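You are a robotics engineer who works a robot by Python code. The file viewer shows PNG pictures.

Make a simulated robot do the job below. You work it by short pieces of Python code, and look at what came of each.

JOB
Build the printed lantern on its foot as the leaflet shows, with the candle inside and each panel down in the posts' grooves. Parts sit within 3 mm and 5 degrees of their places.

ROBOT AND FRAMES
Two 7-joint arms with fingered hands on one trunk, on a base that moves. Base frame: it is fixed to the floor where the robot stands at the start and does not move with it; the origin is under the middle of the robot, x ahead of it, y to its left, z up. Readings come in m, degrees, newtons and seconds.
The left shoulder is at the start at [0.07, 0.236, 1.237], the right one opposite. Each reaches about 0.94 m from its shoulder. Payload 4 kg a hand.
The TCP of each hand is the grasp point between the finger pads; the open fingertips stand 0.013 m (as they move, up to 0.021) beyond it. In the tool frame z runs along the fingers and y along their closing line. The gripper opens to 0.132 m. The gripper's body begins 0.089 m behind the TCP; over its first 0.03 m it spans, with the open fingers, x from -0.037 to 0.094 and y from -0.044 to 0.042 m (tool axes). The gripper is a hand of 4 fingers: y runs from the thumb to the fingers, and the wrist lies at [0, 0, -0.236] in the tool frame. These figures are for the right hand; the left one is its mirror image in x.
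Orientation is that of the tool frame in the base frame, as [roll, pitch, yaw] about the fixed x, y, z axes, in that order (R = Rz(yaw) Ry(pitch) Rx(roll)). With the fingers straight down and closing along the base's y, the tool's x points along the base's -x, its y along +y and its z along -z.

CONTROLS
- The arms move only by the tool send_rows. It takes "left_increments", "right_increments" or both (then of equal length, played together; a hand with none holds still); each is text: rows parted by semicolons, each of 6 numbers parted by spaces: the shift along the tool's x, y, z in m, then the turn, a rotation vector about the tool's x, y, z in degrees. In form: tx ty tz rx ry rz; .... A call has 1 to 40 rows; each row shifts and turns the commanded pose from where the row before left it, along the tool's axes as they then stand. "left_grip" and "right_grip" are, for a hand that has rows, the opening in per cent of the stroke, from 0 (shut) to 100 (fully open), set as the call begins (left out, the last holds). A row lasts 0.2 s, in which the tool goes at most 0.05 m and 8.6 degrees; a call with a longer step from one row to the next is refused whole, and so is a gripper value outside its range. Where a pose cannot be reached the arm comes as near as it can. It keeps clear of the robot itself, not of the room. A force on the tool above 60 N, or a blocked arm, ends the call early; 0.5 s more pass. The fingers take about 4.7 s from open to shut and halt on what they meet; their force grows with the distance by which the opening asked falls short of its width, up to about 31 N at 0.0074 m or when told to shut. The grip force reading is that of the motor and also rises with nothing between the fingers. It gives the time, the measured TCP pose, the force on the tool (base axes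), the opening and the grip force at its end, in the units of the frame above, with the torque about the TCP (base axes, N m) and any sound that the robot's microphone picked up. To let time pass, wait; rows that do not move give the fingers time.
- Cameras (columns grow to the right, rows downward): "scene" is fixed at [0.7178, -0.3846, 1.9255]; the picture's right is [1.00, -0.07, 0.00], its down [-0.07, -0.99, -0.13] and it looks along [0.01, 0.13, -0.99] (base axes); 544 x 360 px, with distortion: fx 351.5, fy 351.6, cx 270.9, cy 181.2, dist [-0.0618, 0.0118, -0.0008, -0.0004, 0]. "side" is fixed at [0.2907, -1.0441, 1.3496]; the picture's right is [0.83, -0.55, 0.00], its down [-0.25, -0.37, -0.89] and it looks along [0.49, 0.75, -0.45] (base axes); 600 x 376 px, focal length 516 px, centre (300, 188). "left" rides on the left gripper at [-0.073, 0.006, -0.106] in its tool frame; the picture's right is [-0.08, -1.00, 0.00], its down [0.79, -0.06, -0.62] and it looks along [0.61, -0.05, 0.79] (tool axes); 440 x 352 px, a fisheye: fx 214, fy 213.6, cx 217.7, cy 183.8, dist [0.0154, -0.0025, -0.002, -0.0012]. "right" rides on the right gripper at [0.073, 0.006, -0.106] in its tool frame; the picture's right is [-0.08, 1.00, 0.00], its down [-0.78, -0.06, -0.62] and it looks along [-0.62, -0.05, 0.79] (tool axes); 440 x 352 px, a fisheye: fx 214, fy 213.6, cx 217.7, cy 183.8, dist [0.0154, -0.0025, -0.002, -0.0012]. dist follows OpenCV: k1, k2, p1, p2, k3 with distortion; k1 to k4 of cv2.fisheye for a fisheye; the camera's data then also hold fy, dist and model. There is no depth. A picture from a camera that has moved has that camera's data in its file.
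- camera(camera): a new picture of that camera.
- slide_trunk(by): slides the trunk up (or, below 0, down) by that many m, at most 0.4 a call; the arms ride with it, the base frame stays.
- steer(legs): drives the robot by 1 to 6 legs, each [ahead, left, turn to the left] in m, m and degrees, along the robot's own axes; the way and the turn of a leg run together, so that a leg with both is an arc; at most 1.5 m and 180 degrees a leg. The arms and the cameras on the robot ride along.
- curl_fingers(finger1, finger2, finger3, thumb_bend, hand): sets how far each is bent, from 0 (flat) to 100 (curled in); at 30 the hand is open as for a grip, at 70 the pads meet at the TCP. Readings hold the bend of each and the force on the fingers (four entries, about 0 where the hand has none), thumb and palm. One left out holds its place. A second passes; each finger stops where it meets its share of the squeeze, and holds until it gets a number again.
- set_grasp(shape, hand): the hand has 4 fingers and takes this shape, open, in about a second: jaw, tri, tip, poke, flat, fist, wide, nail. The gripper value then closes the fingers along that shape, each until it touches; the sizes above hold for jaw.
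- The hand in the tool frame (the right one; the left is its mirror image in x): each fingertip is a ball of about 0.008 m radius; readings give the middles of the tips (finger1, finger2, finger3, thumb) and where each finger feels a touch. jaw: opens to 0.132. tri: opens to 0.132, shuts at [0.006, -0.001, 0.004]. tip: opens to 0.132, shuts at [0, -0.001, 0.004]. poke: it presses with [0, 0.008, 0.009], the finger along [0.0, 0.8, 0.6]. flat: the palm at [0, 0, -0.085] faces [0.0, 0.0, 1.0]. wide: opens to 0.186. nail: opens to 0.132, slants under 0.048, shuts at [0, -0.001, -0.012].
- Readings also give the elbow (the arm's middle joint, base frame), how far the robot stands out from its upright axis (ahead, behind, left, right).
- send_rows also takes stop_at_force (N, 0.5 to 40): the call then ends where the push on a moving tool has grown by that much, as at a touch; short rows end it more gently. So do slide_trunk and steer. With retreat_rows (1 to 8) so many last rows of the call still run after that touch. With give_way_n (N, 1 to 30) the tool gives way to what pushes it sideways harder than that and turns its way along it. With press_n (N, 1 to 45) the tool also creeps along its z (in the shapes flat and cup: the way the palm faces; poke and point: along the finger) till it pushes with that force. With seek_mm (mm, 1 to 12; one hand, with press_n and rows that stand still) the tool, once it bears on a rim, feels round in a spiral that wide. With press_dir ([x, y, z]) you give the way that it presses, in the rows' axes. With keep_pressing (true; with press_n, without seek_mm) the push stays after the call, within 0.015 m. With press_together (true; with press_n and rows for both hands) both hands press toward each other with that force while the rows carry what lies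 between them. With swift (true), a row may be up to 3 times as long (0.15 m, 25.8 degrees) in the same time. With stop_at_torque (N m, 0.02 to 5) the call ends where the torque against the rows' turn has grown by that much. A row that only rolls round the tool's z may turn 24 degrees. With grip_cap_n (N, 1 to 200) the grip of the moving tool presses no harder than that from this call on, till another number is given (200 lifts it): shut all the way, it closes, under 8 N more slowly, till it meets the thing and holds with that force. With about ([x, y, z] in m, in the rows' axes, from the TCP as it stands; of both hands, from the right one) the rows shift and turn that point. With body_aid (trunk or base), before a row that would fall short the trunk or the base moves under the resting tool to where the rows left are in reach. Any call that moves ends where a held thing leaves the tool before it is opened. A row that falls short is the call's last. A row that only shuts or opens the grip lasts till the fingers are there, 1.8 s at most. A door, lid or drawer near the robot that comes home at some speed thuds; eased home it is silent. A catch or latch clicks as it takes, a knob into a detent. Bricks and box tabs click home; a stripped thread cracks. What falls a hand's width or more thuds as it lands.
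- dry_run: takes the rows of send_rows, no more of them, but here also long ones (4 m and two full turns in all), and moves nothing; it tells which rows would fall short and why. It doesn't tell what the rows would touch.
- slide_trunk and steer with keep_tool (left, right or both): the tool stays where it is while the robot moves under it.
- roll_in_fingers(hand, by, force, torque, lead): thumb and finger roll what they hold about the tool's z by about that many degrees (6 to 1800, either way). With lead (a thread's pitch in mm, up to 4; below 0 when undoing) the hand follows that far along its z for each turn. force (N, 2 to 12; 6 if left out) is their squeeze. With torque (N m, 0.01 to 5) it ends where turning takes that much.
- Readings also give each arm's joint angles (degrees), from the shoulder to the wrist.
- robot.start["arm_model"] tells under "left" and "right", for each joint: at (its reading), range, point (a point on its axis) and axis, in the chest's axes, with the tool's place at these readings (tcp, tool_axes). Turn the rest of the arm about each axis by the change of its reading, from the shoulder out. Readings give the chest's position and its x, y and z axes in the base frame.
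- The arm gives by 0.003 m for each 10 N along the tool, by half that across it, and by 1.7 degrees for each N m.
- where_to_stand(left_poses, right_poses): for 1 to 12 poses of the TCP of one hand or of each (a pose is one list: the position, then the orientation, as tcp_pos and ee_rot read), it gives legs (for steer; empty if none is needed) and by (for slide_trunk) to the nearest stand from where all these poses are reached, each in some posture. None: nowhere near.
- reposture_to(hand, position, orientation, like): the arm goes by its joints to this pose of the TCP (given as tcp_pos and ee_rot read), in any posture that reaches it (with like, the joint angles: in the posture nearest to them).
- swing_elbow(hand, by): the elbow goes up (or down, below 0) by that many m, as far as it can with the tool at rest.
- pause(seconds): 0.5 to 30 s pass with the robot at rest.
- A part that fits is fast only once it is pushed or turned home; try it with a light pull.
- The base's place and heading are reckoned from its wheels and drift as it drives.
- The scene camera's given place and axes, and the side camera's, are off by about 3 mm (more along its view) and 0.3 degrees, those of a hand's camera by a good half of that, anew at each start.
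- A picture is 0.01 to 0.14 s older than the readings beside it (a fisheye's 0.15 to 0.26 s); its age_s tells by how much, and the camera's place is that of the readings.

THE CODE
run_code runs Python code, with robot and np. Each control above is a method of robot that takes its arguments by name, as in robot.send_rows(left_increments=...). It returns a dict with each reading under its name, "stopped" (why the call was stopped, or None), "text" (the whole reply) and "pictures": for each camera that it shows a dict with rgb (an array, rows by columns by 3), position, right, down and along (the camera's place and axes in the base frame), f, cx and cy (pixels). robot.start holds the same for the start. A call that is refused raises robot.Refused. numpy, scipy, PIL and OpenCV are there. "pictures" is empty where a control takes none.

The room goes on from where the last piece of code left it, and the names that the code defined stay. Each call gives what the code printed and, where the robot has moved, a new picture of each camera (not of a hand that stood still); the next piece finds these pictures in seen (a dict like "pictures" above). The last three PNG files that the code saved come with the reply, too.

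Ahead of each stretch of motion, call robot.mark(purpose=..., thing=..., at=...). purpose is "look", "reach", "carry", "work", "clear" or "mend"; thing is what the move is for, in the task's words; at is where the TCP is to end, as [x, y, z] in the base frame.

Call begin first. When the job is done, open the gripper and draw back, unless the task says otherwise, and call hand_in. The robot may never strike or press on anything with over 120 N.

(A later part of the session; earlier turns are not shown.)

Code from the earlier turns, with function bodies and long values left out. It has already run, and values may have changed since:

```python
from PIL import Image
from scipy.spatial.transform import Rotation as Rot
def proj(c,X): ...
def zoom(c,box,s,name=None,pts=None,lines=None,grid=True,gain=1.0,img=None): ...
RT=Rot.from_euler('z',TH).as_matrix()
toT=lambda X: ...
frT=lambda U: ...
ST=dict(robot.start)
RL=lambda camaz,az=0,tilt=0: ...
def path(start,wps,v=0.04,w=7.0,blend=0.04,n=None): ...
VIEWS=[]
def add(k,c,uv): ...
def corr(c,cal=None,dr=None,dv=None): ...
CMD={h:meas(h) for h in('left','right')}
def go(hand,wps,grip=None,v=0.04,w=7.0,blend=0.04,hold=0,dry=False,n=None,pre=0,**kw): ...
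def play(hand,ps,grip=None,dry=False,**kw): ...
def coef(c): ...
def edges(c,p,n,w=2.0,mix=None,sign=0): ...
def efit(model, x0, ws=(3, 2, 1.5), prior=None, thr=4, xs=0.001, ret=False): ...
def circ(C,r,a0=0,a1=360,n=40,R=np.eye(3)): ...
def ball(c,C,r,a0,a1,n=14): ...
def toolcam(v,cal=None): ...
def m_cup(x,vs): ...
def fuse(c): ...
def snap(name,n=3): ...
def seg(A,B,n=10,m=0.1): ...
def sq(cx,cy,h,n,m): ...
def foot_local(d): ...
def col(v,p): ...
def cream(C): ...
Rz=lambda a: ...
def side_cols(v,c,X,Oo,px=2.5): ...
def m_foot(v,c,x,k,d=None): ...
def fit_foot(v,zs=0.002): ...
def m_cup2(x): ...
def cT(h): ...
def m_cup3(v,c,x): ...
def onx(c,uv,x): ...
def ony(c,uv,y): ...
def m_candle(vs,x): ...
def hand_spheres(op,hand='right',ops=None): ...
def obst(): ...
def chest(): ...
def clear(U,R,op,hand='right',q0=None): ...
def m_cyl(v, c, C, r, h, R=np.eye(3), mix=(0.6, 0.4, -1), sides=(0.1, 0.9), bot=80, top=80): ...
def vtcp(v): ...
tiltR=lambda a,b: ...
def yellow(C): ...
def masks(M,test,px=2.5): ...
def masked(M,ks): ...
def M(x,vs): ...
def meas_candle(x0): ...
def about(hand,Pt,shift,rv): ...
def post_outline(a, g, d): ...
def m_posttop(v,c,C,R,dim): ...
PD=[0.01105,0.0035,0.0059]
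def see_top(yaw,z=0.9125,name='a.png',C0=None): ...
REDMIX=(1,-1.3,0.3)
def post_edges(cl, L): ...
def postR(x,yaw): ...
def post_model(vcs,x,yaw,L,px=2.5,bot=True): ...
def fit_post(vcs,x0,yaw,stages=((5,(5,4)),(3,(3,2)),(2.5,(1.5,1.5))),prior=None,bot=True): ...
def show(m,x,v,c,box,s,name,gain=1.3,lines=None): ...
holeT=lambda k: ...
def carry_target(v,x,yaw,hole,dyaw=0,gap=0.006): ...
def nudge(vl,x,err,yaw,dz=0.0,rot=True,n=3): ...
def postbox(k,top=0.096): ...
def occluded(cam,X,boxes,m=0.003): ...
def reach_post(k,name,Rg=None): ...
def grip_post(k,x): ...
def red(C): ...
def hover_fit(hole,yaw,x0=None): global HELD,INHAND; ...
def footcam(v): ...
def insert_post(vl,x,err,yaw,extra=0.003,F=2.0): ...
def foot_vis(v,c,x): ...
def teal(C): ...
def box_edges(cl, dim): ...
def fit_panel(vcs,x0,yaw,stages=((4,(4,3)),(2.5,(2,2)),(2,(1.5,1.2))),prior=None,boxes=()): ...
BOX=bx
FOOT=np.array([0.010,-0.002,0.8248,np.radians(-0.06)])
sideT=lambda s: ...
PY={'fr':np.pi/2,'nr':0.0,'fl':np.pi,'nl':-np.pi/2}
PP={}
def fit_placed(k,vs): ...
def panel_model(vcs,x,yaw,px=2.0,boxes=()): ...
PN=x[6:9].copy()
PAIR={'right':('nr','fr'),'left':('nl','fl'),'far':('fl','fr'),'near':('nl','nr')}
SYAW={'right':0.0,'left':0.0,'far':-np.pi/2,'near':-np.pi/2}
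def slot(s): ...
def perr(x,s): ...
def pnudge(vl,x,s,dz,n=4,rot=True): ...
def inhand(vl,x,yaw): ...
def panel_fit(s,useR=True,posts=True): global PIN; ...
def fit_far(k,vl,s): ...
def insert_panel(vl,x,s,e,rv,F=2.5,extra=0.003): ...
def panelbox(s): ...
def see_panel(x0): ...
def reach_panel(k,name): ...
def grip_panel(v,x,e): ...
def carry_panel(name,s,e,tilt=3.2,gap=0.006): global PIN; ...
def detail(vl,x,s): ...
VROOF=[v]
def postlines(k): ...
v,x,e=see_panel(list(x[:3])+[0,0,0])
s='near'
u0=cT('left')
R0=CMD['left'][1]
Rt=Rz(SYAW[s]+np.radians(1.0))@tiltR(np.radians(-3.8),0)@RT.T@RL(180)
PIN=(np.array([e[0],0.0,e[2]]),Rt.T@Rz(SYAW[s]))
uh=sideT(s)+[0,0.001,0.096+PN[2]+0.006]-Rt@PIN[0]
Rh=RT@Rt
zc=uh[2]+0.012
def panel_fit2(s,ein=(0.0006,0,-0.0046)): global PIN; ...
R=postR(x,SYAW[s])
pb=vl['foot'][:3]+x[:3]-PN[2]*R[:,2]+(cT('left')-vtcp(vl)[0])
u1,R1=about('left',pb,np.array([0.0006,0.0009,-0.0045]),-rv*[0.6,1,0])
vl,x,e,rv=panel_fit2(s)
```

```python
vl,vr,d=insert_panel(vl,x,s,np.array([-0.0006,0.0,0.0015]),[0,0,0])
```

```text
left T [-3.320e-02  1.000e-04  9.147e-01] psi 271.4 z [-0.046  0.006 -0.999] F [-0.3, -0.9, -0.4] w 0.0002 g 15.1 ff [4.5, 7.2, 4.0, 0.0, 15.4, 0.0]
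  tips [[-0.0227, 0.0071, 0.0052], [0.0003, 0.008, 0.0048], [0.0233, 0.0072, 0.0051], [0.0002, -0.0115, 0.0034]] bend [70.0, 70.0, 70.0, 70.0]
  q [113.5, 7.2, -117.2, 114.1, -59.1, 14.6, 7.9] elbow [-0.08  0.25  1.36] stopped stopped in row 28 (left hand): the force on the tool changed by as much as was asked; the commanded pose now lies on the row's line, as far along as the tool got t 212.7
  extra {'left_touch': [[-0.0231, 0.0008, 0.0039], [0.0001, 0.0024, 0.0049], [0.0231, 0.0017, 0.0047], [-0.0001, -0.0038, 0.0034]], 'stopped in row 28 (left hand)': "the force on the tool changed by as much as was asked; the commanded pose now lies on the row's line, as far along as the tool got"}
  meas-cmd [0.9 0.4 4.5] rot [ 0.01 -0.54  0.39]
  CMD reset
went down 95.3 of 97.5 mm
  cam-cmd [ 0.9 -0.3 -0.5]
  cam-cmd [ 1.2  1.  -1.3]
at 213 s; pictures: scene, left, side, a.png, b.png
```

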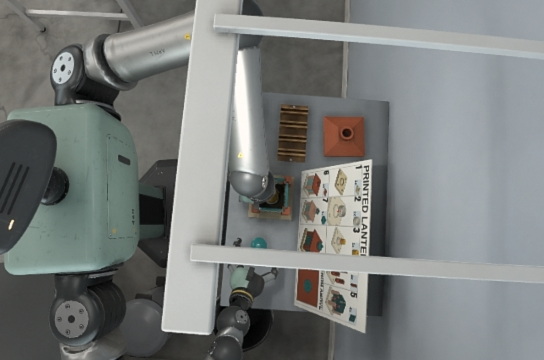

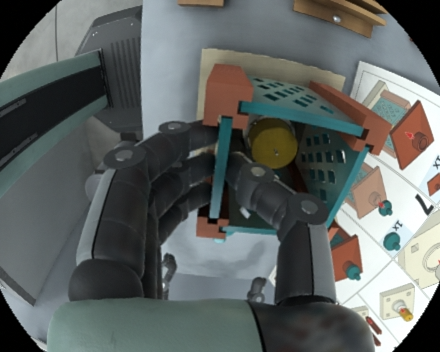

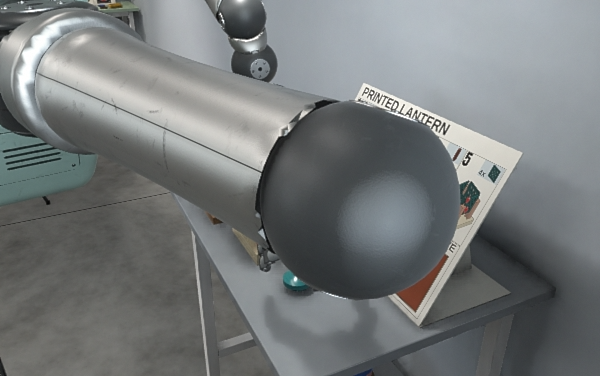

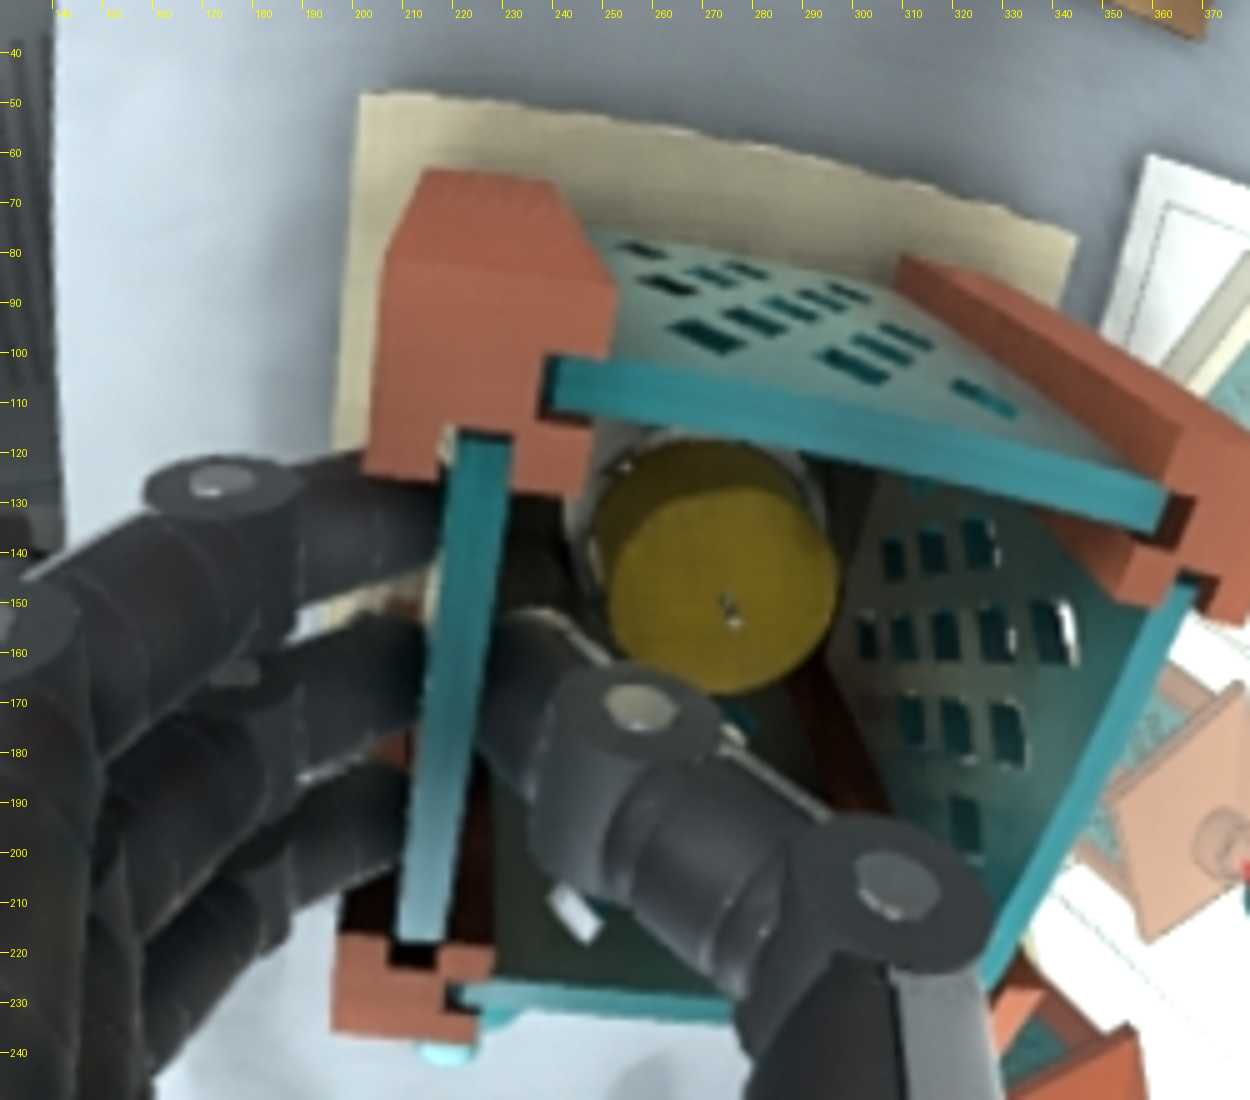

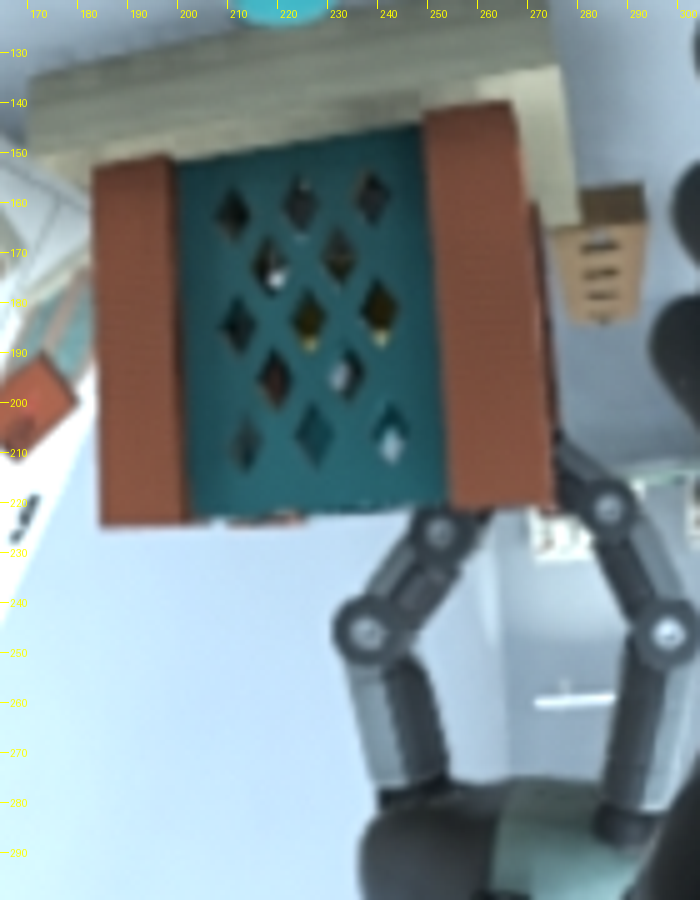

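```python
LV=[(i,v_) for i,v_ in enumerate(VIEWS) if v_['name']=='left']
for i,v_ in LV:
    c=corr(v_); p=proj(c,np.array([[0.235,0.2116,0.83]]))[0]; print(i,c['position'].round(3),p.round(0))
print([(i,v_['name']) for i,v_ in enumerate(VIEWS) if v_['name'] in('side','scene')])
```

```text
1 [-0.403  0.526  1.107] [420. 222.]
2 [-0.079  0.277  1.106] [396. 127.]
10 [-0.081  0.279  1.106] [396. 127.]
23 [-0.08   0.277  1.107] [396. 126.]
25 [-0.08   0.277  1.107] [396. 126.]
29 [-0.08   0.277  1.107] [396. 126.]
31 [-0.08   0.277  1.107] [396. 126.]
34 [-0.08   0.277  1.107] [396. 126.]
36 [-0.079  0.277  1.107] [396. 127.]
39 [-0.071  0.211  0.994] [455. 120.]
40 [-0.071  0.211  0.994] [455. 120.]
42 [-0.06   0.213  1.029] [447. 114.]
44 [0.054 0.028 1.023] [407. -51.]
46 [0.051 0.029 1.016] [409. -49.]
48 [0.051 0.028 1.017] [409. -50.]
50 [0.05  0.027 1.017] [409. -50.]
52 [0.051 0.026 1.003] [415. -51.]
54 [-0.067  0.262  0.993] [442. 151.]
55 [-0.067  0.262  0.994] [441. 150.]
56 [-0.036  0.027  1.019] [447. -15.]
58 [-0.032  0.029  1.015] [458.  -9.]
60 [-0.032  0.029  1.015] [458.  -9.]
62 [-0.036  0.027  1.003] [460.  -9.]
64 [-0.067  0.311  0.994] [426. 180.]
65 [-0.067  0.31   0.994] [426. 179.]
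66 [-0.02   0.044  1.019] [313. 243.]
68 [-0.02   0.043  1.015] [315. 245.]
70 [-0.018  0.041  1.002] [320. 251.]
72 [-0.067  0.359  0.993] [409. 205.]
73 [-0.067  0.359  0.992] [410. 205.]
74 [-0.034  0.112  1.015] [455.  45.]
76 [-0.039  0.112  1.017] [451.  55.]
78 [-0.04   0.112  1.002] [459.  57.]
80 [-0.009  0.139  1.002] [255. 246.]
82 [-0.009  0.136  0.999] [258. 248.]
83 [-0.062 -0.049  1.128] [330. 216.]
85 [-0.063 -0.046  1.116] [336. 222.]
87 [-0.062 -0.048  1.02 ] [349. 260.]
89 [-0.007  0.183  1.002] [224. 246.]
90 [-0.007  0.181  0.996] [226. 249.]
91 [-0.064  0.041  1.119] [298. 220.]
93 [-0.065  0.043  1.111] [298. 223.]
95 [-0.064  0.043  1.11 ] [298. 222.]
97 [-0.063  0.043  1.017] [308. 262.]
100 [-0.063  0.043  1.017] [308. 262.]
102 [-0.005  0.23   0.999] [191. 245.]
103 [-0.008  0.23   0.998] [191. 246.]
104 [0.053 0.07  1.12 ] [371. -18.]
106 [0.05  0.074 1.114] [381.  -9.]
108 [0.051 0.073 1.02 ] [425. -13.]
110 [-0.008  0.276  1.   ] [158. 243.]
111 [-0.006  0.274  1.001] [160. 242.]
112 [-0.036  0.071  1.122] [416.  14.]
114 [-0.036  0.071  1.122] [416.  14.]
116 [-0.036  0.073  1.117] [416.  15.]
118 [-0.035  0.072  1.022] [457.  22.]
[(4, 'side'), (5, 'scene'), (7, 'side'), (9, 'side'), (12, 'side'), (16, 'side'), (18, 'side'), (22, 'side'), (26, 'side'), (27, 'scene'), (32, 'scene'), (37, 'side'), (38, 'scene'), (99, 'scene')]
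at 213 s; pictures: none, as the robot has not moved
```

```python
ims=[]
for i in (70,80,89,102,110,97):
    c=corr(VIEWS[i]); p=proj(c,np.array([[0.235,0.2116,0.82]]))[0]
    ims.append(zoom(c,(p[0]-65,p[1]-60,p[0]+65,p[1]+45),5,gain=1.1))
def mont(ims,nc,name):
    w=max(i.width for i in ims); h=max(i.height for i in ims); M=Image.new('RGB',(w*nc,h*((len(ims)+nc-1)//nc)))
    for j,i in enumerate(ims): M.paste(i,((j%nc)*w,(j//nc)*h))
    M.save(name)
mont(ims,2,'a.png')
ims=[]
for i in (4,26,37,99):
    c=corr(VIEWS[i]); p=proj(c,np.array([[0.235,0.2116,0.82]]))[0]
    ims.append(zoom(c,(p[0]-35,p[1]-30,p[0]+35,p[1]+30),9,gain=1.1))
mont(ims,2,'b.png')
```

```text
at 213 s; pictures: a.png, b.png
```

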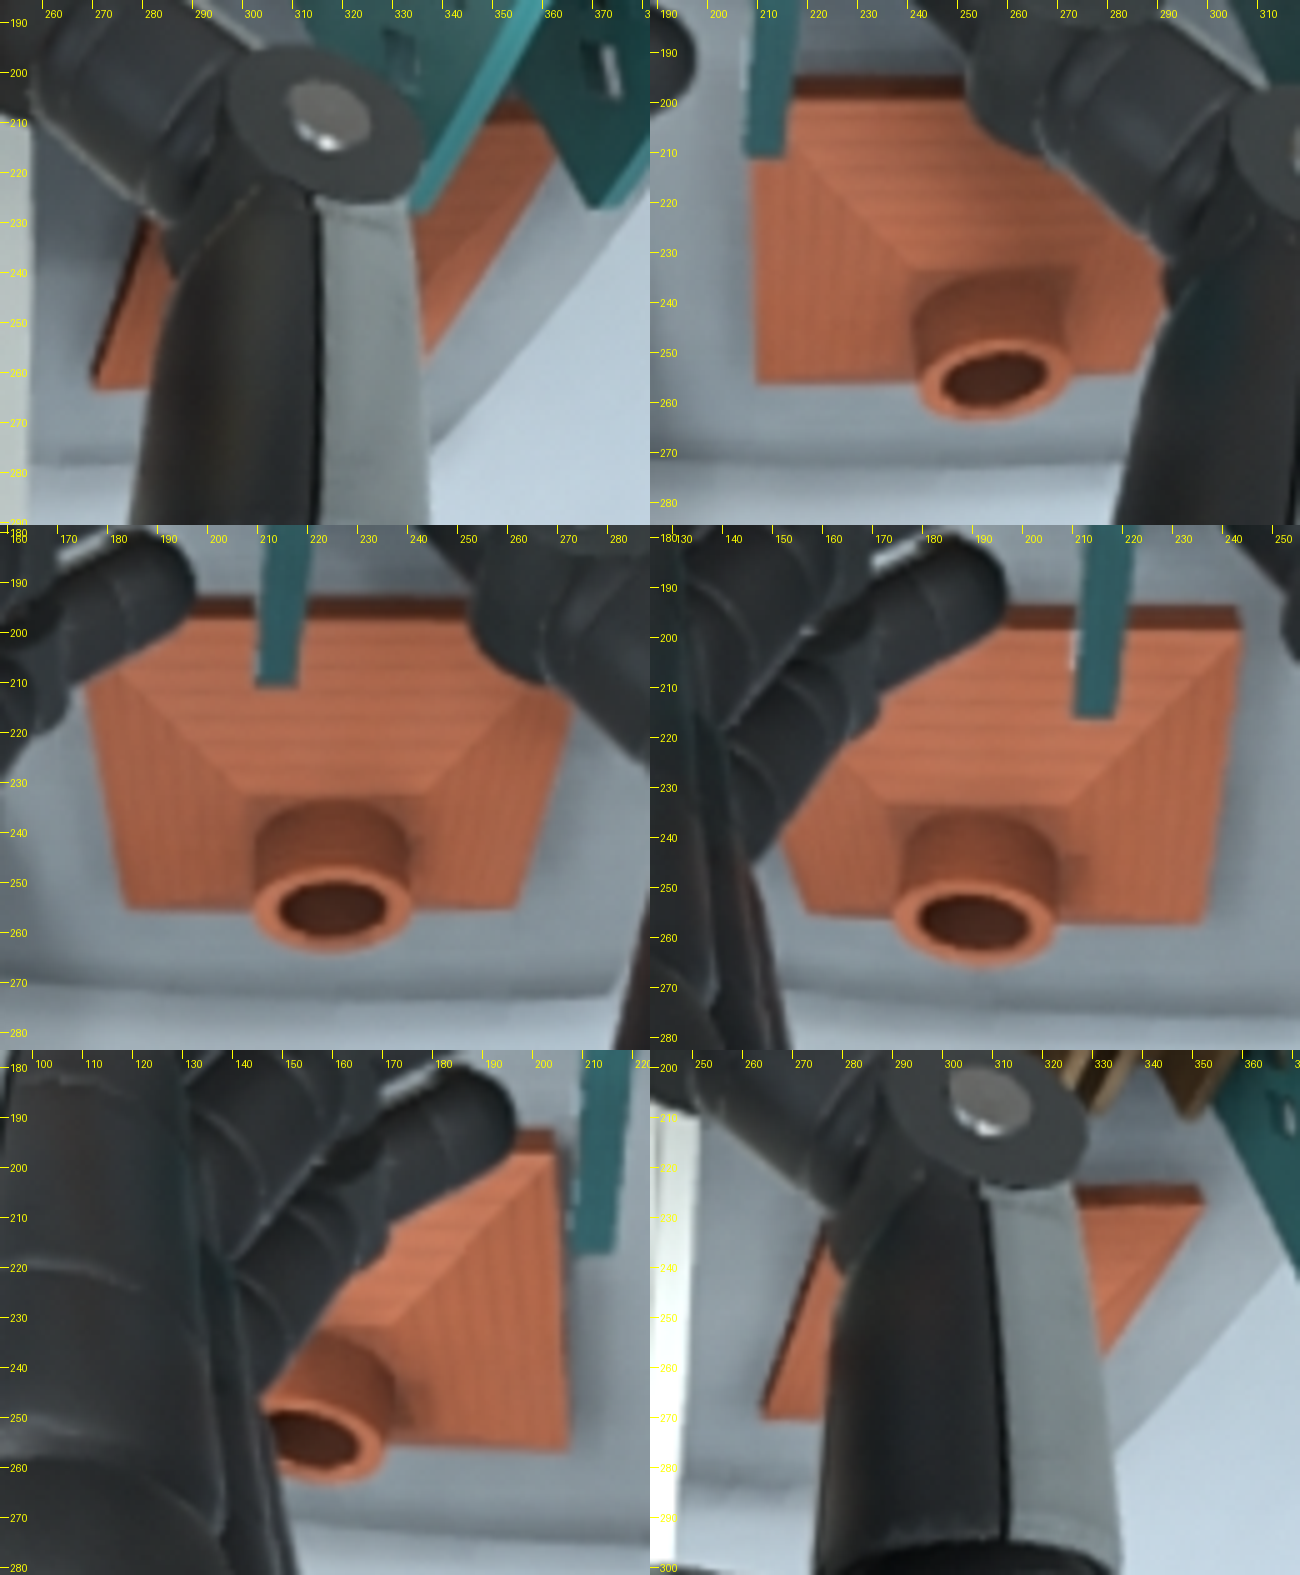

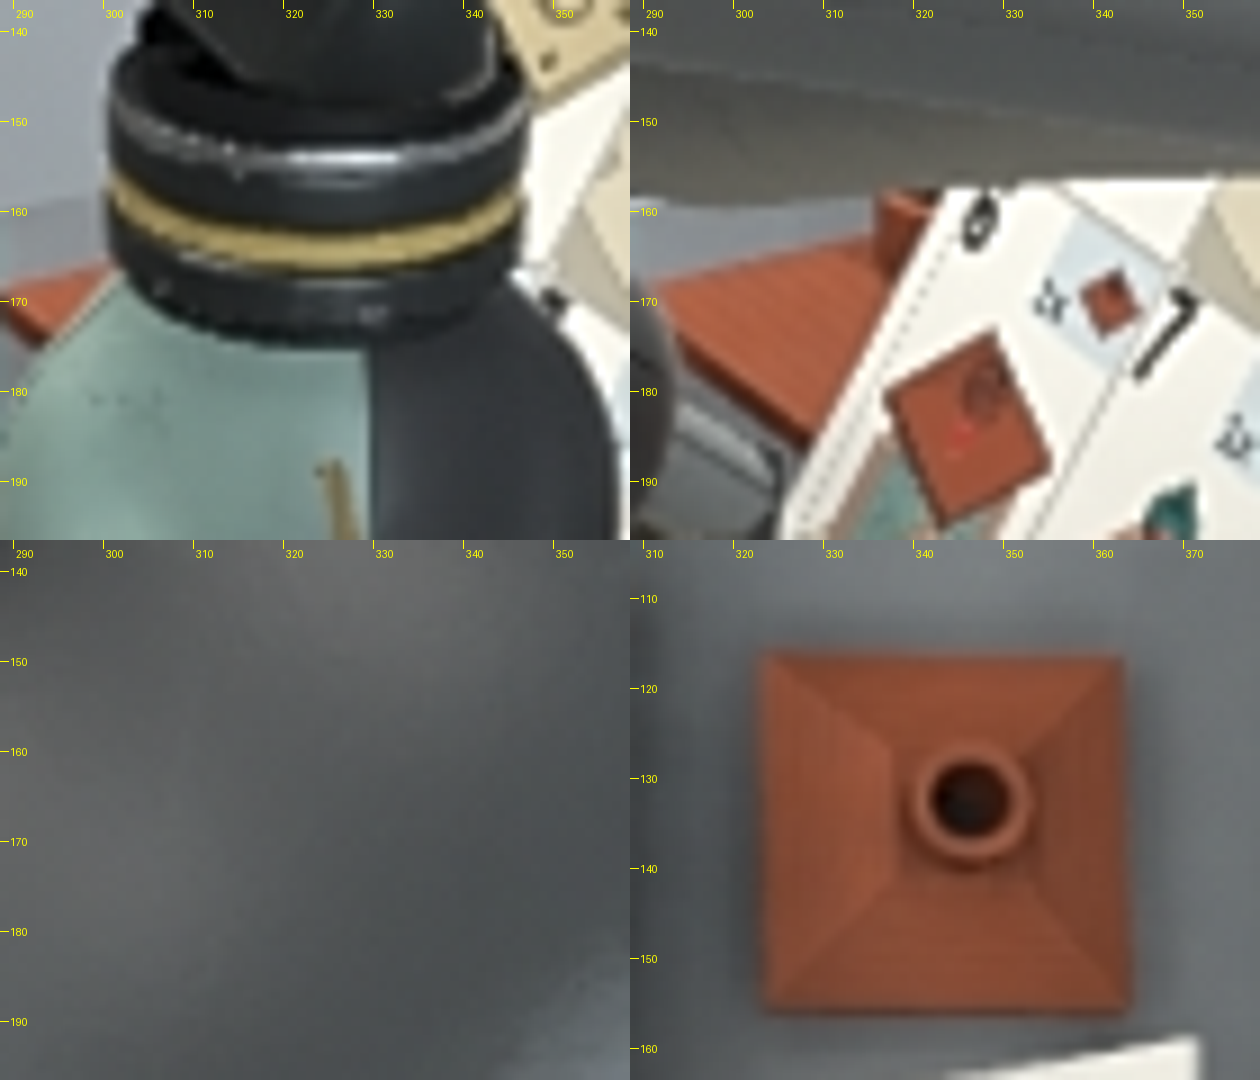

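```python
def roofR(x): return Rot.from_rotvec([x[3],x[4],0]).as_matrix()@Rz(x[5])
# pose x[:6]: centre of the plate's top plane; shape d: a,t,b,h2,r,ri,h3
def roof_edges(cl,d):
    a,t,b,h2,r,ri,h3=d; E=[]; Z=np.array([0,0,1.])
    for o in([1,0],[0,1],[-1,0],[0,-1]):
        o=np.array(o+[0.]); tt=np.array([-o[1],o[0],0]); front=cl['p']@o>cl['a']; above=cl['p'][2]>0; below=cl['p'][2]<-0.008
        n=o*0.021+Z*0.042; sl=(cl['p']-o*cl['a'])@n>0
        X,T=seg(a*(o-tt),a*(o+tt),24,0.04)
        if front:
            E.append((X-t*Z,T,np.tile(-Z,(24,1)),'in2' if below else 'sil'))
            if sl: E.append((X,T,np.tile(-Z,(24,1)),'in'))
            else: E.append((X,T,np.tile(Z,(24,1)),'sil'))
        elif sl: E.append((X,T,np.tile(o,(24,1)),'sil'))
        elif below: E.append((X-t*Z,T,np.tile(o,(24,1)),'sil'))
    az=np.degrees(np.arctan2(cl['p'][1],cl['p'][0]))
    if cl['p'][2]>0.07:
        X,T,dd=circ(h3*Z,ri,0,350,36); E.append((X,T,-dd,'in'))
        X,T,dd=circ(h3*Z,r,az-60,az+60,16); E.append((X,T,dd,'in'))
        X,T,dd=circ(h3*Z,r,az+90,az+270,20); E.append((X,T,dd,'sil'))
    return E
def roof_model(vcs,x,d,px=2.5):
    R=roofR(x); items=[]
    for v,c in vcs:
        cl=dict(p=R.T@(c['position']-x[:3]),a=d[0]); ks=[]
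        for X,T,Oo,kind in roof_edges(cl,d):
            Xw=X@R.T+x[:3]; p=proj(c,Xw); tg=proj(c,Xw+1e-4*T@R.T)-p; n=np.stack([tg[:,1],-tg[:,0]],1); n/=np.linalg.norm(n,axis=1)[:,None]; n*=np.sign(((proj(c,Xw+1e-4*Oo@R.T)-p)*n).sum(1))[:,None]
            ci,co=col(v,p-px*n),col(v,p+px*n); H,W=v['rgb'].shape[:2]; ins=(p[:,0]>4)&(p[:,0]<W-5)&(p[:,1]>4)&(p[:,1]<H-5)
            if v['name'] in('left','right'): ins&=np.hypot(p[:,0]-217.7,p[:,1]-183.8)<225
            if kind=='sil': k=red(ci)&~red(co); o=dict(mix=REDMIX,sign=-1,thr=2.5)
            else: k=red(ci)&(co[:,0]>1.25*co[:,2])&(co.sum(1)<0.85*ci.sum(1)); o=dict(mix=(1,.3,.3),sign=-1)
            if 'fm' in v: k&=~v['fm'](p)
            ks.append((k&ins,o))
        items.append((v,c,cl,ks))
    def model(y,dd=d):
        R=roofR(y); return [(v,c,X[k]@R.T+y[:3],T[k]@R.T,dict(o,out=Oo[k]@R.T)) for v,c,cl,ks in items for (X,T,Oo,_),(k,o) in zip(roof_edges(cl,dd),ks) if k.any()]
    return model
ids=[80,82,89,90,102,103,110,111,97,104,106,112,116,99]
vcs=[(VIEWS[i],corr(VIEWS[i])) for i in ids]
xr=np.array([0.235,0.2116,0.808,0,0,np.radians(3.5)]); RD=np.array([0.066,0.007,0.024,0.021,0.02,0.0135,0.042])
for px,ws in((4,(5,4)),(3,(3,2)),(2.5,(2,1.5)),(2.2,(1.5,1.2))):
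    m0=roof_model(vcs,xr,RD,px)
    un=lambda y:(np.r_[y[:3],0,0,y[3]],np.r_[y[4:6],RD[2:4],y[6:9]])
    m=lambda y:m0(*un(y))
    y,i=efit(m,np.r_[xr[:3],xr[5],RD[:2],RD[4:]],ws=ws); xr,RD=un(y); print((xr[:3]*1e3).round(1),np.degrees(xr[5]).round(2),(RD*1e3).round(1),round(i['rms'],2),i['n'])
ims=[]
for j in (0,2,4,9,11,13):
    v_,c=vcs[j]; p=proj(c,np.array([[0.235,0.2116,0.82]]))[0]; p[1]=max(p[1],60); p[0]=min(p[0],375)
    ims.append(zoom(c,(p[0]-65,p[1]-60,p[0]+65,p[1]+45),5,gain=1.1,pts=np.vstack([e_[2] for e_ in m(y) if e_[0] is v_]),lines=[np.array([[a*RD[2],b*RD[2],RD[3]] for a,b in((1,1),(1,-1),(-1,-1),(-1,1),(1,1))])@roofR(xr).T+xr[:3]]))
mont(ims,2,'a.png')
```

```text
[233.7 212.3 808.6] 3.3 [66.   3.8 24.  21.  20.8 14.4 42.1] 0.62 976
[233.6 212.3 808.6] 3.2 [66.   4.7 24.  21.  20.5 14.3 42.4] 0.57 996
[233.2 212.4 809.1] 3.18 [65.8  7.9 24.  21.  20.6 14.2 42.2] 0.57 998
[233.3 212.4 809.3] 3.28 [65.7  8.7 24.  21.  20.8 14.2 42. ] 0.51 979
at 213 s; pictures: a.png
```

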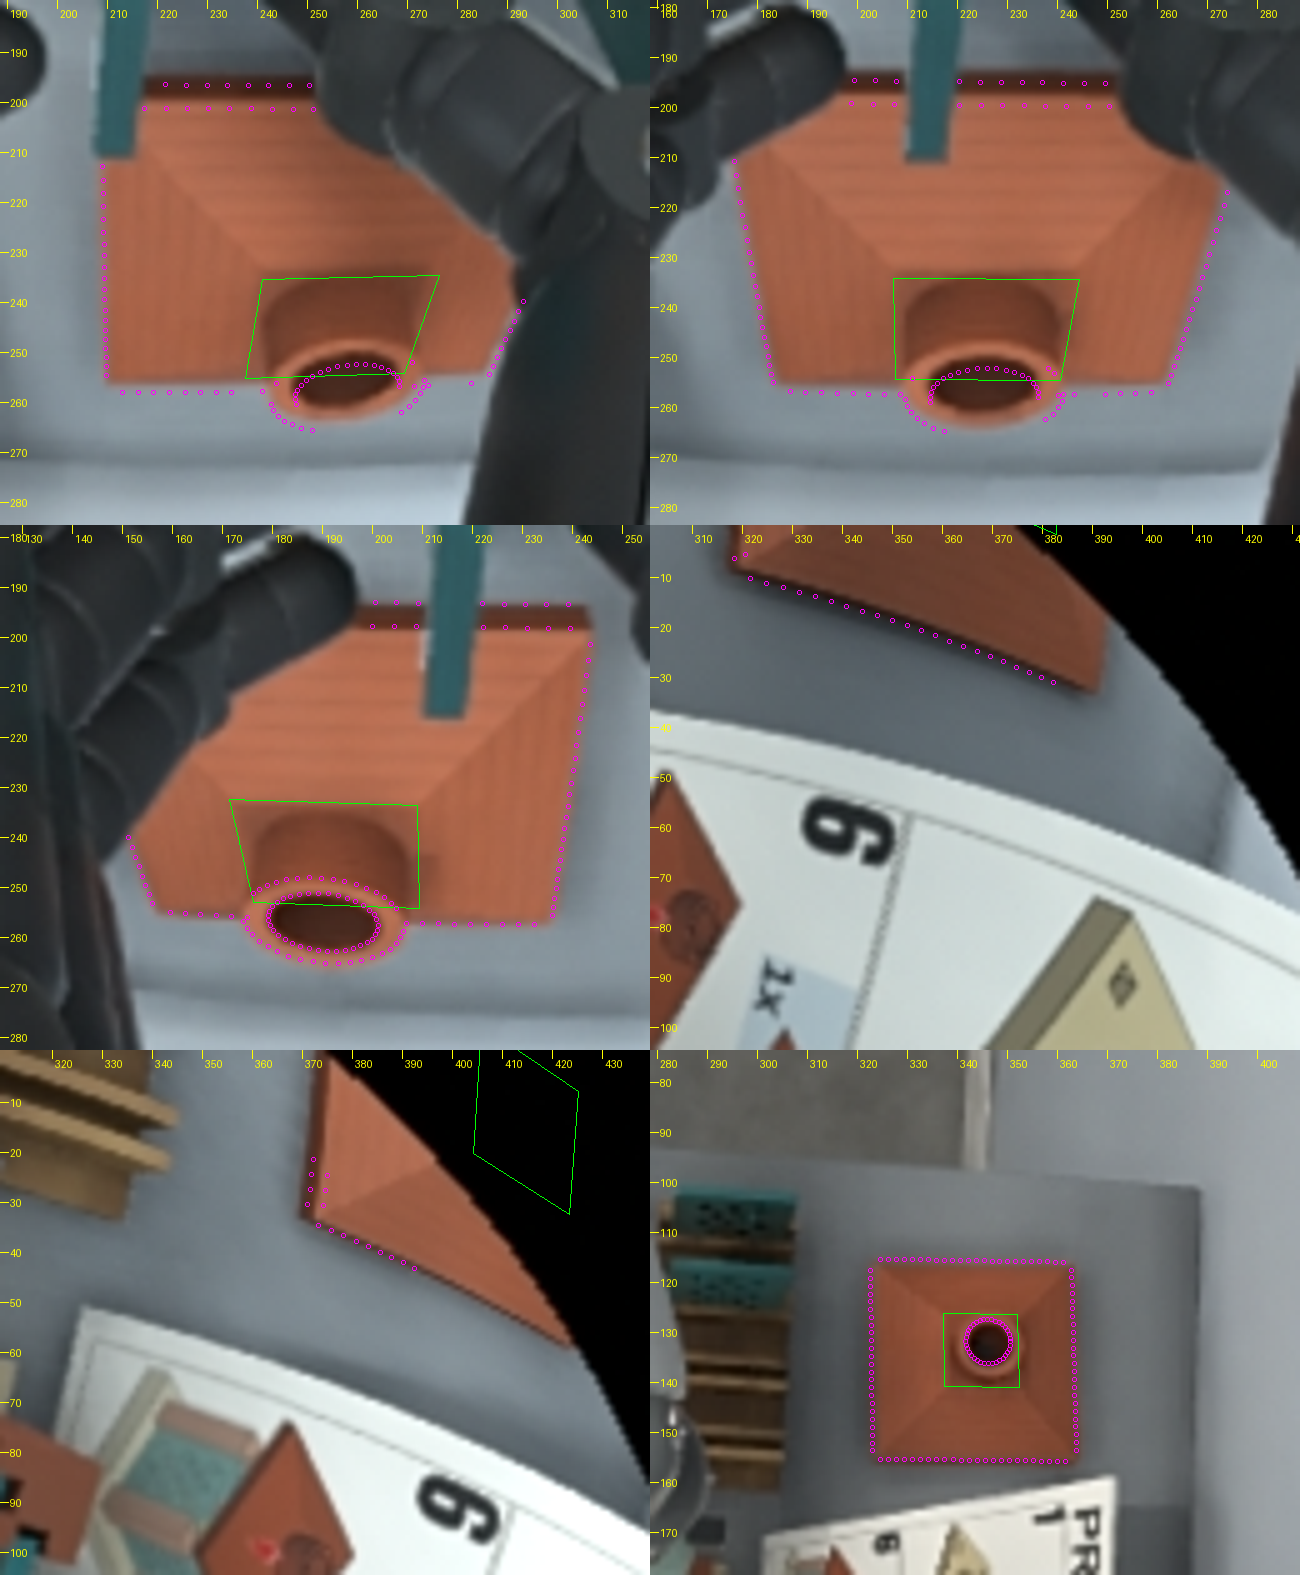

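```python
u0=cT('left'); R0=CMD['left'][1]
ug=np.array([0.2338,0.2118,0.8465])
q0=ST['left_joints'] if 'left_joints' in ST else None
print([k for k in ST if 'joint' in k]); 
q0=ST[[k for k in ST if 'joint' in k and k.startswith('left')][0]]
print([(j['range']) for j in robot.start['arm_model']['left']['joints']] if 'joints' in robot.start['arm_model']['left'] else robot.start['arm_model']['left'].keys())
for az in (93.3,135,183.3):
    Rg=RL(az); Rp=RL(az-3.3)
    print(az,clear(ug,Rg,0.07,'left',q0),clear(np.array([0.01,-0.002,0.98]),Rp,0.04,'left',q0))
    go('left',[([u0[0],u0[1],0.965],R0),([0.06,0.19,0.96],Rg),([ug[0],ug[1],0.92],Rg),(ug,Rg),([ug[0],ug[1],0.93],Rg),([0.085,0.195,0.985],Rp),([0.01,-0.002,0.985],Rp),([0.01,-0.002,0.96],Rp)],v=0.045,w=8,dry=True)
```

```text
['left_joint angles', 'right_joint angles', "left joints allow a turn about the tool's z of", "right joints allow a turn about the tool's z of"]
dict_keys(['at', 'range', 'point', 'axis', 'slides', 'tcp', 'tool_axes'])
93.3 {'wall': 79, 'leaf': 82, 'strut': 420, 'tab': 33, 'arm': 79, 'q': array([  99.,    4., -146.,   49.,  -47.,   41.,  -38.]), 'e': np.float64(0.0)} {'wall': 307, 'leaf': 134, 'strut': 278, 'tab': 166, 'arm': 245, 'q': array([ 120.,    8., -115.,  108.,  -61.,   22.,    1.]), 'e': np.float64(0.0)}
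23 every row is in reach
left fingertips at the last pose, as now bent (base frame): [[0.733, -0.277, 0.955], [0.73, -0.3, 0.955], [0.726, -0.322, 0.955], [0.748, -0.302, 0.956]]
135 {'wall': 96, 'leaf': 69, 'strut': 395, 'tab': 33, 'arm': 78, 'q': array([  98.,    4., -144.,   48.,  -50.,   40.,    2.]), 'e': np.float64(0.0)} {'wall': 320, 'leaf': 140, 'strut': 267, 'tab': 166, 'arm': 245, 'q': array([ 116.,    9., -111.,  108.,  -67.,   20.,   41.]), 'e': np.float64(0.0)}
24 every row is in reach
left fingertips at the last pose, as now bent (base frame): [[0.718, -0.285, 0.955], [0.731, -0.304, 0.955], [0.743, -0.324, 0.955], [0.746, -0.294, 0.956]]
183.3 {'wall': 105, 'leaf': 69, 'strut': 393, 'tab': 33, 'arm': 77, 'q': array([  94.,    5., -133.,   41.,  -62.,   34.,   39.]), 'e': np.float64(0.0)} {'wall': 330, 'leaf': 141, 'strut': 253, 'tab': 166, 'arm': 245, 'q': array([ 113.,   10., -106.,  107.,  -72.,   18.,   88.]), 'e': np.float64(0.0)}
30 every row is in reach
left fingertips at the last pose, as now bent (base frame): [[0.713, -0.304, 0.955], [0.736, -0.307, 0.955], [0.759, -0.311, 0.955], [0.738, -0.289, 0.956]]
at 213 s; pictures: scene, side
```

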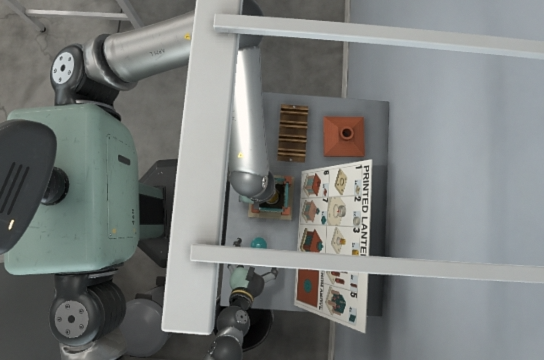

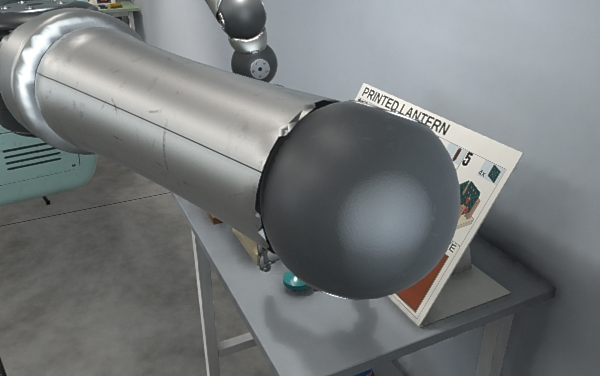

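```python
BOX.append(panelbox('near'))
u0=cT('left'); R0=CMD['left'][1]; Rg=RL(93.1)
robot.mark(purpose='clear',thing='fourth panel',at=[float(t) for t in frT([u0[0],u0[1],0.96])])
go('left',[],hold=1,grip=0.022)
v_=snap('left'); vrel=v_; vrr=snap('right')
robot.mark(purpose='reach',thing='roof',at=[float(t) for t in frT(ug)])
wps=[([u0[0],u0[1],0.968],R0),([0.11,0.165,0.955],Rg),([ug[0],ug[1],0.905],Rg),(ug,Rg)]
print(min(clear(toT(p),R,0.066,'left')['leaf'] for p,R in path(CMD['left'],[(frT(U),R) for U,R in wps],0.03,8,0.028)))
go('left',wps,v=0.03,w=8,blend=0.028,grip=0.066)
v=snap('left'); c=corr(v)
def fit_roof(vcs,x0,stages=((4,(5,4)),(3,(3,2)),(2.2,(1.5,1.2))),prior=None,shape=None):
    global RD
    x=np.array(x0,float); d=RD.copy(); sh=list(shape or [])
    def un(y):
        dd=d.copy(); dd[sh]=y[6:]; return y[:6],dd
    for px,ws in stages:
        m0=roof_model(vcs,x,d,px); m=lambda y:m0(*un(y)); y,i=efit(m,np.r_[x,d[sh]],ws=ws,prior=prior); x,d=un(y)
    print('roof',(x[:3]*1e3).round(1),'tilt/yaw',np.degrees(x[3:]).round(2),(d*1e3).round(1) if sh else '','rms %.2f'%i['rms'],i['n'],(i['sg']*1e3).round(1))
    return x,d,(lambda x_:m0(x_,d))
x,d,m=fit_roof([(v,c)],xr,prior=lambda y:[y[3]/0.002,y[4]/0.002],shape=[4,5,6])
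pt,Rt=vtcp(v); print('chimney top in tool',((x[:3]+d[6]*roofR(x)[:,2]-pt)@Rt*1e3).round(1))
show(m,x,v,c,(100,40,340,250),4.5,'c.png',gain=1.0); zoom(vrel,(170,40,400,260),4.5,'a.png',gain=1.3)
```

```text
left T [-3.320e-02  3.000e-04  9.148e-01] psi 271.4 z [-0.046  0.008 -0.999] F [0.4, 0.3, 0.2] w 0.022 g 0.0 ff [0.0, 0.0, 0.0, 0.0, 0.0, 0.0]
  tips [[-0.0233, 0.0185, 0.005], [0.0005, 0.0186, 0.0051], [0.0226, 0.0187, 0.0049], [0.0, -0.0208, 0.0037]] bend [64.0, 63.0, 64.0, 63.0]
  q [113.6, 7.1, -117.2, 114.0, -59.2, 14.7, 7.9] elbow [-0.08  0.25  1.36] stopped None t 214.0
  extra {'left_mean force': [-0.06, -0.16, -0.01], 'right_mean force': [-0.03, -0.19, 0.02]}
  meas-cmd [-0.   0.2  0.1] rot [ 0.11 -0.54  0.39]
  cam-cmd [ 0.9 -0.3 -0.3]
  cam-cmd [ 1.1  1.1 -1.2]
66
left T [0.2337 0.2125 0.8472] psi 273.2 z [ 0.007  0.002 -1.   ] F [-0.1, 0.7, 0.4] w 0.0652 g 0.1 ff [0.0, 0.0, 0.1, 0.1, 0.0, 0.1]
  tips [[-0.0232, 0.0409, 0.0049], [0.0, 0.0397, 0.0053], [0.0234, 0.0396, 0.0062], [-0.0006, -0.0415, 0.0041]] bend [50.0, 50.0, 50.0, 50.0]
  q [92.8, 6.8, -125.4, 41.5, -66.7, 27.1, -55.2] elbow [-0.05  0.25  1.24] stopped None t 218.2
  meas-cmd [-0.1  0.7  0.7] rot [ 0.12 -0.39  0.1 ]
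  cam-cmd [-0.8  0.   0.8]
roof [232.7 212.2 809.5] tilt/yaw [ 0.28 -0.02  3.65] [65.7  8.7 24.  21.  20.7 14.5 40.3] rms 0.15 114 [0.  0.1 0.1 1.6 1.1 1.1 0.1 0.1 0.2]
chimney top in tool [ 0.2  1.  -2.6]
at 218 s; pictures: scene, left, side, c.png, a.png
```

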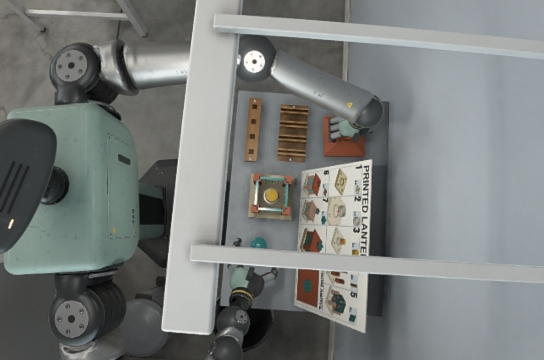

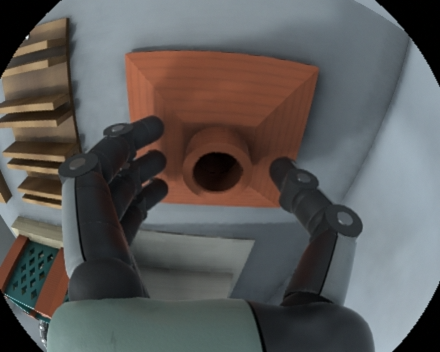

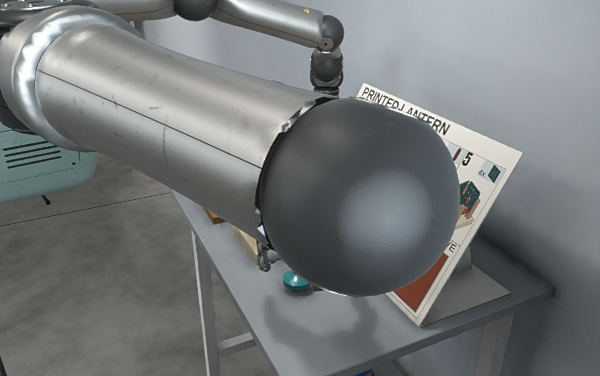

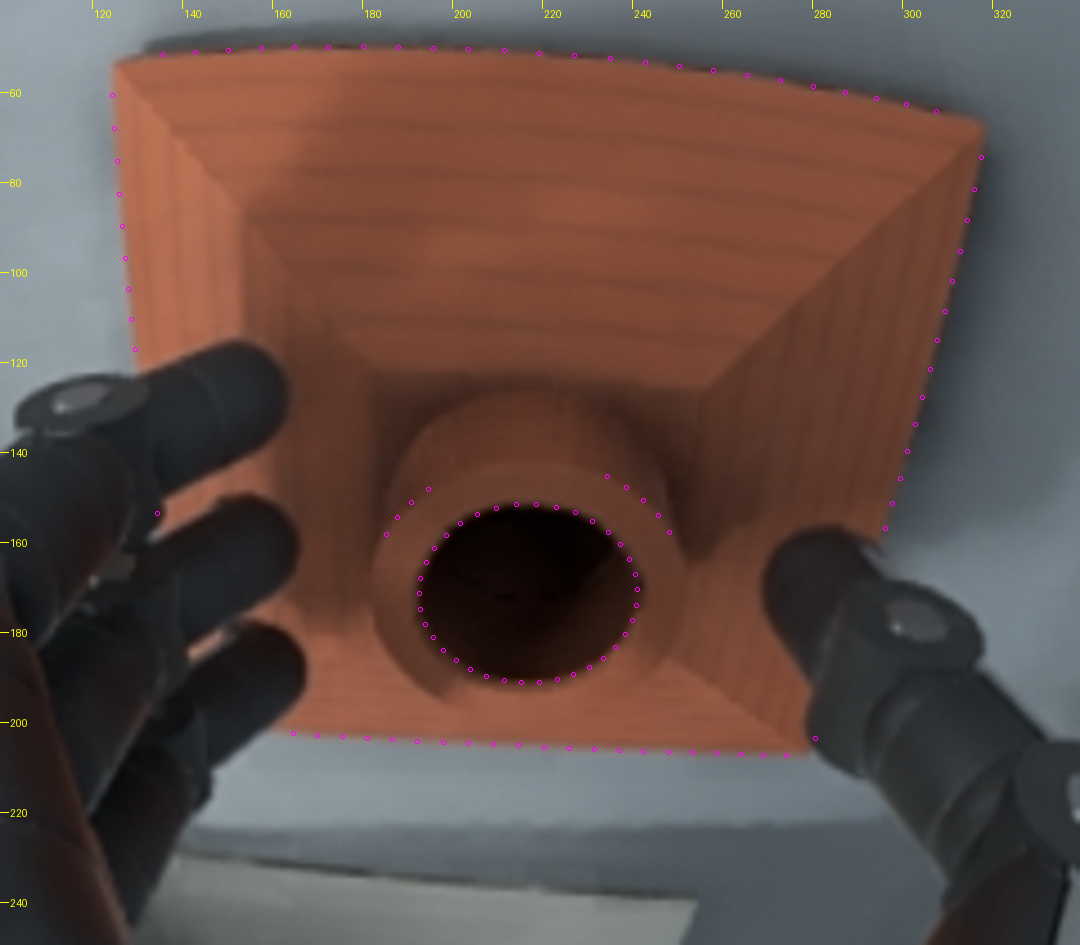

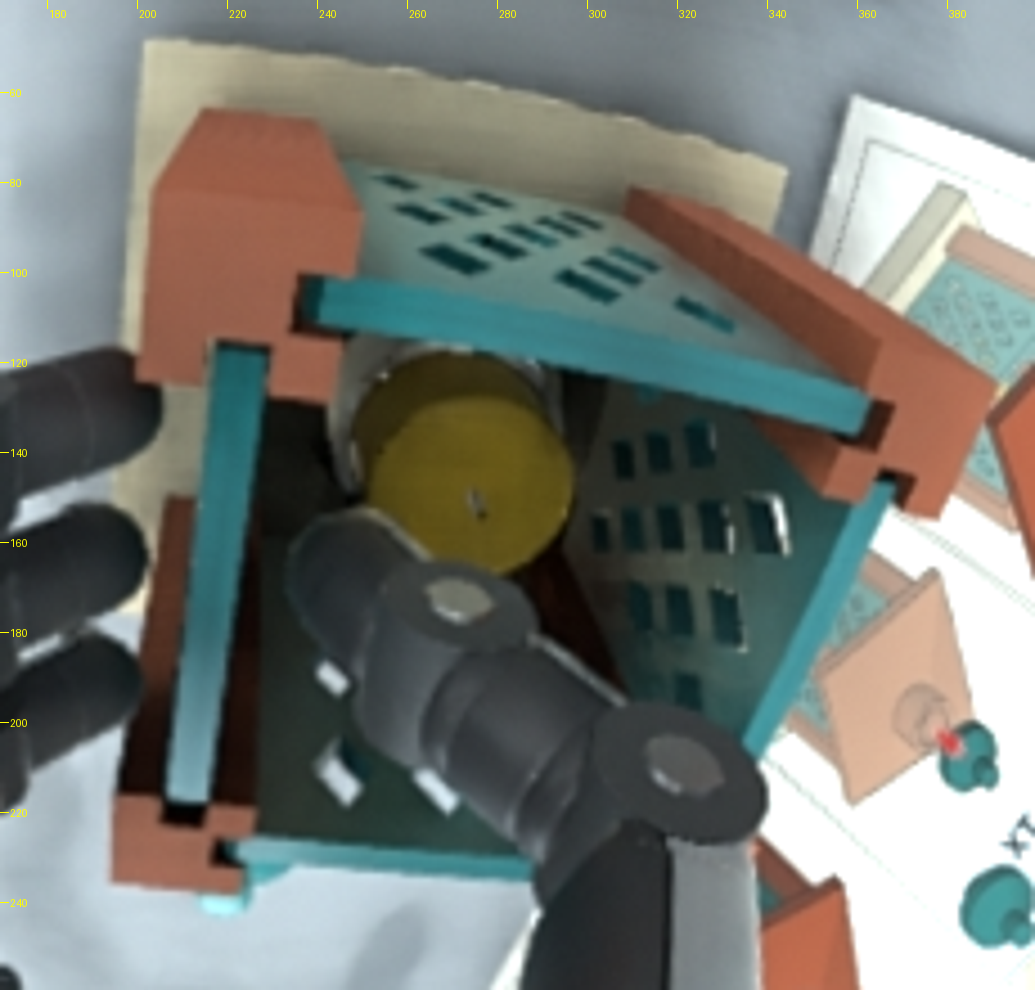

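```python
RD=d.copy(); vroof0=v
go('left',[(cT('left')+[-0.0005,0,-0.002],CMD['left'][1])],n=1,hold=8,grip=0,grip_cap_n=18)
v=snap('left'); c=corr(v); v['held']=True
x,d,m=fit_roof([(v,c)],x,prior=lambda y:[y[3]/0.01,y[4]/0.01])
pt,Rt=vtcp(v); print('chimney top in tool',((x[:3]+d[6]*roofR(x)[:,2]-pt)@Rt*1e3).round(1))
show(m,x,v,c,(100,40,340,250),4.5,'c.png',gain=1.0)
vs=snap('scene',6); cs=corr(vs)
zoom(cs,(235,160,305,230),14,'a.png',lines=[np.c_[post_outline(*PD)[list(range(12))+[0]],np.zeros(13)]@postR(PP[k],PY[k]).T+PP[k][:3]+FOOT[:3] for k in PP])
```

```text
left T [0.2334 0.2132 0.8463] psi 273.2 z [ 0.005  0.002 -1.   ] F [-1.3, 0.6, 0.4] w 0.0311 g 12.5 ff [1.3, 0.8, 1.5, 0.0, 2.8, 0.0]
  tips [[-0.0226, 0.0159, 0.0054], [0.0009, 0.028, 0.0057], [0.0227, 0.015, 0.005], [0.0004, -0.0286, 0.0027]] bend [65.0, 58.0, 66.0, 58.0]
  q [92.6, 6.9, -125.4, 41.6, -66.6, 27.0, -55.1] elbow [-0.05  0.25  1.24] stopped None t 220.5
  extra {'left_mean force': [0.0, -0.04, 0.01], 'left_touch': [[-0.0185, 0.0117, 0.0058], [0.0001, 0.0211, 0.0055], [0.0185, 0.0093, 0.0056], [0.0005, -0.0217, 0.0028]], 'right_mean force': [0.2, -0.2, 0.19]}
  meas-cmd [0.1 1.4 1.8] rot [ 0.12 -0.29  0.1 ]
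  cam-cmd [-0.3  1.8  0.5]
roof [232.9 214.  810.2] tilt/yaw [0.31 0.02 3.68]  rms 0.16 114 [0.  0.  0.1 1.  1.1 1.1]
chimney top in tool [-0.3  0.6 -4.9]
at 220 s; pictures: scene, left, side, c.png, a.png
```

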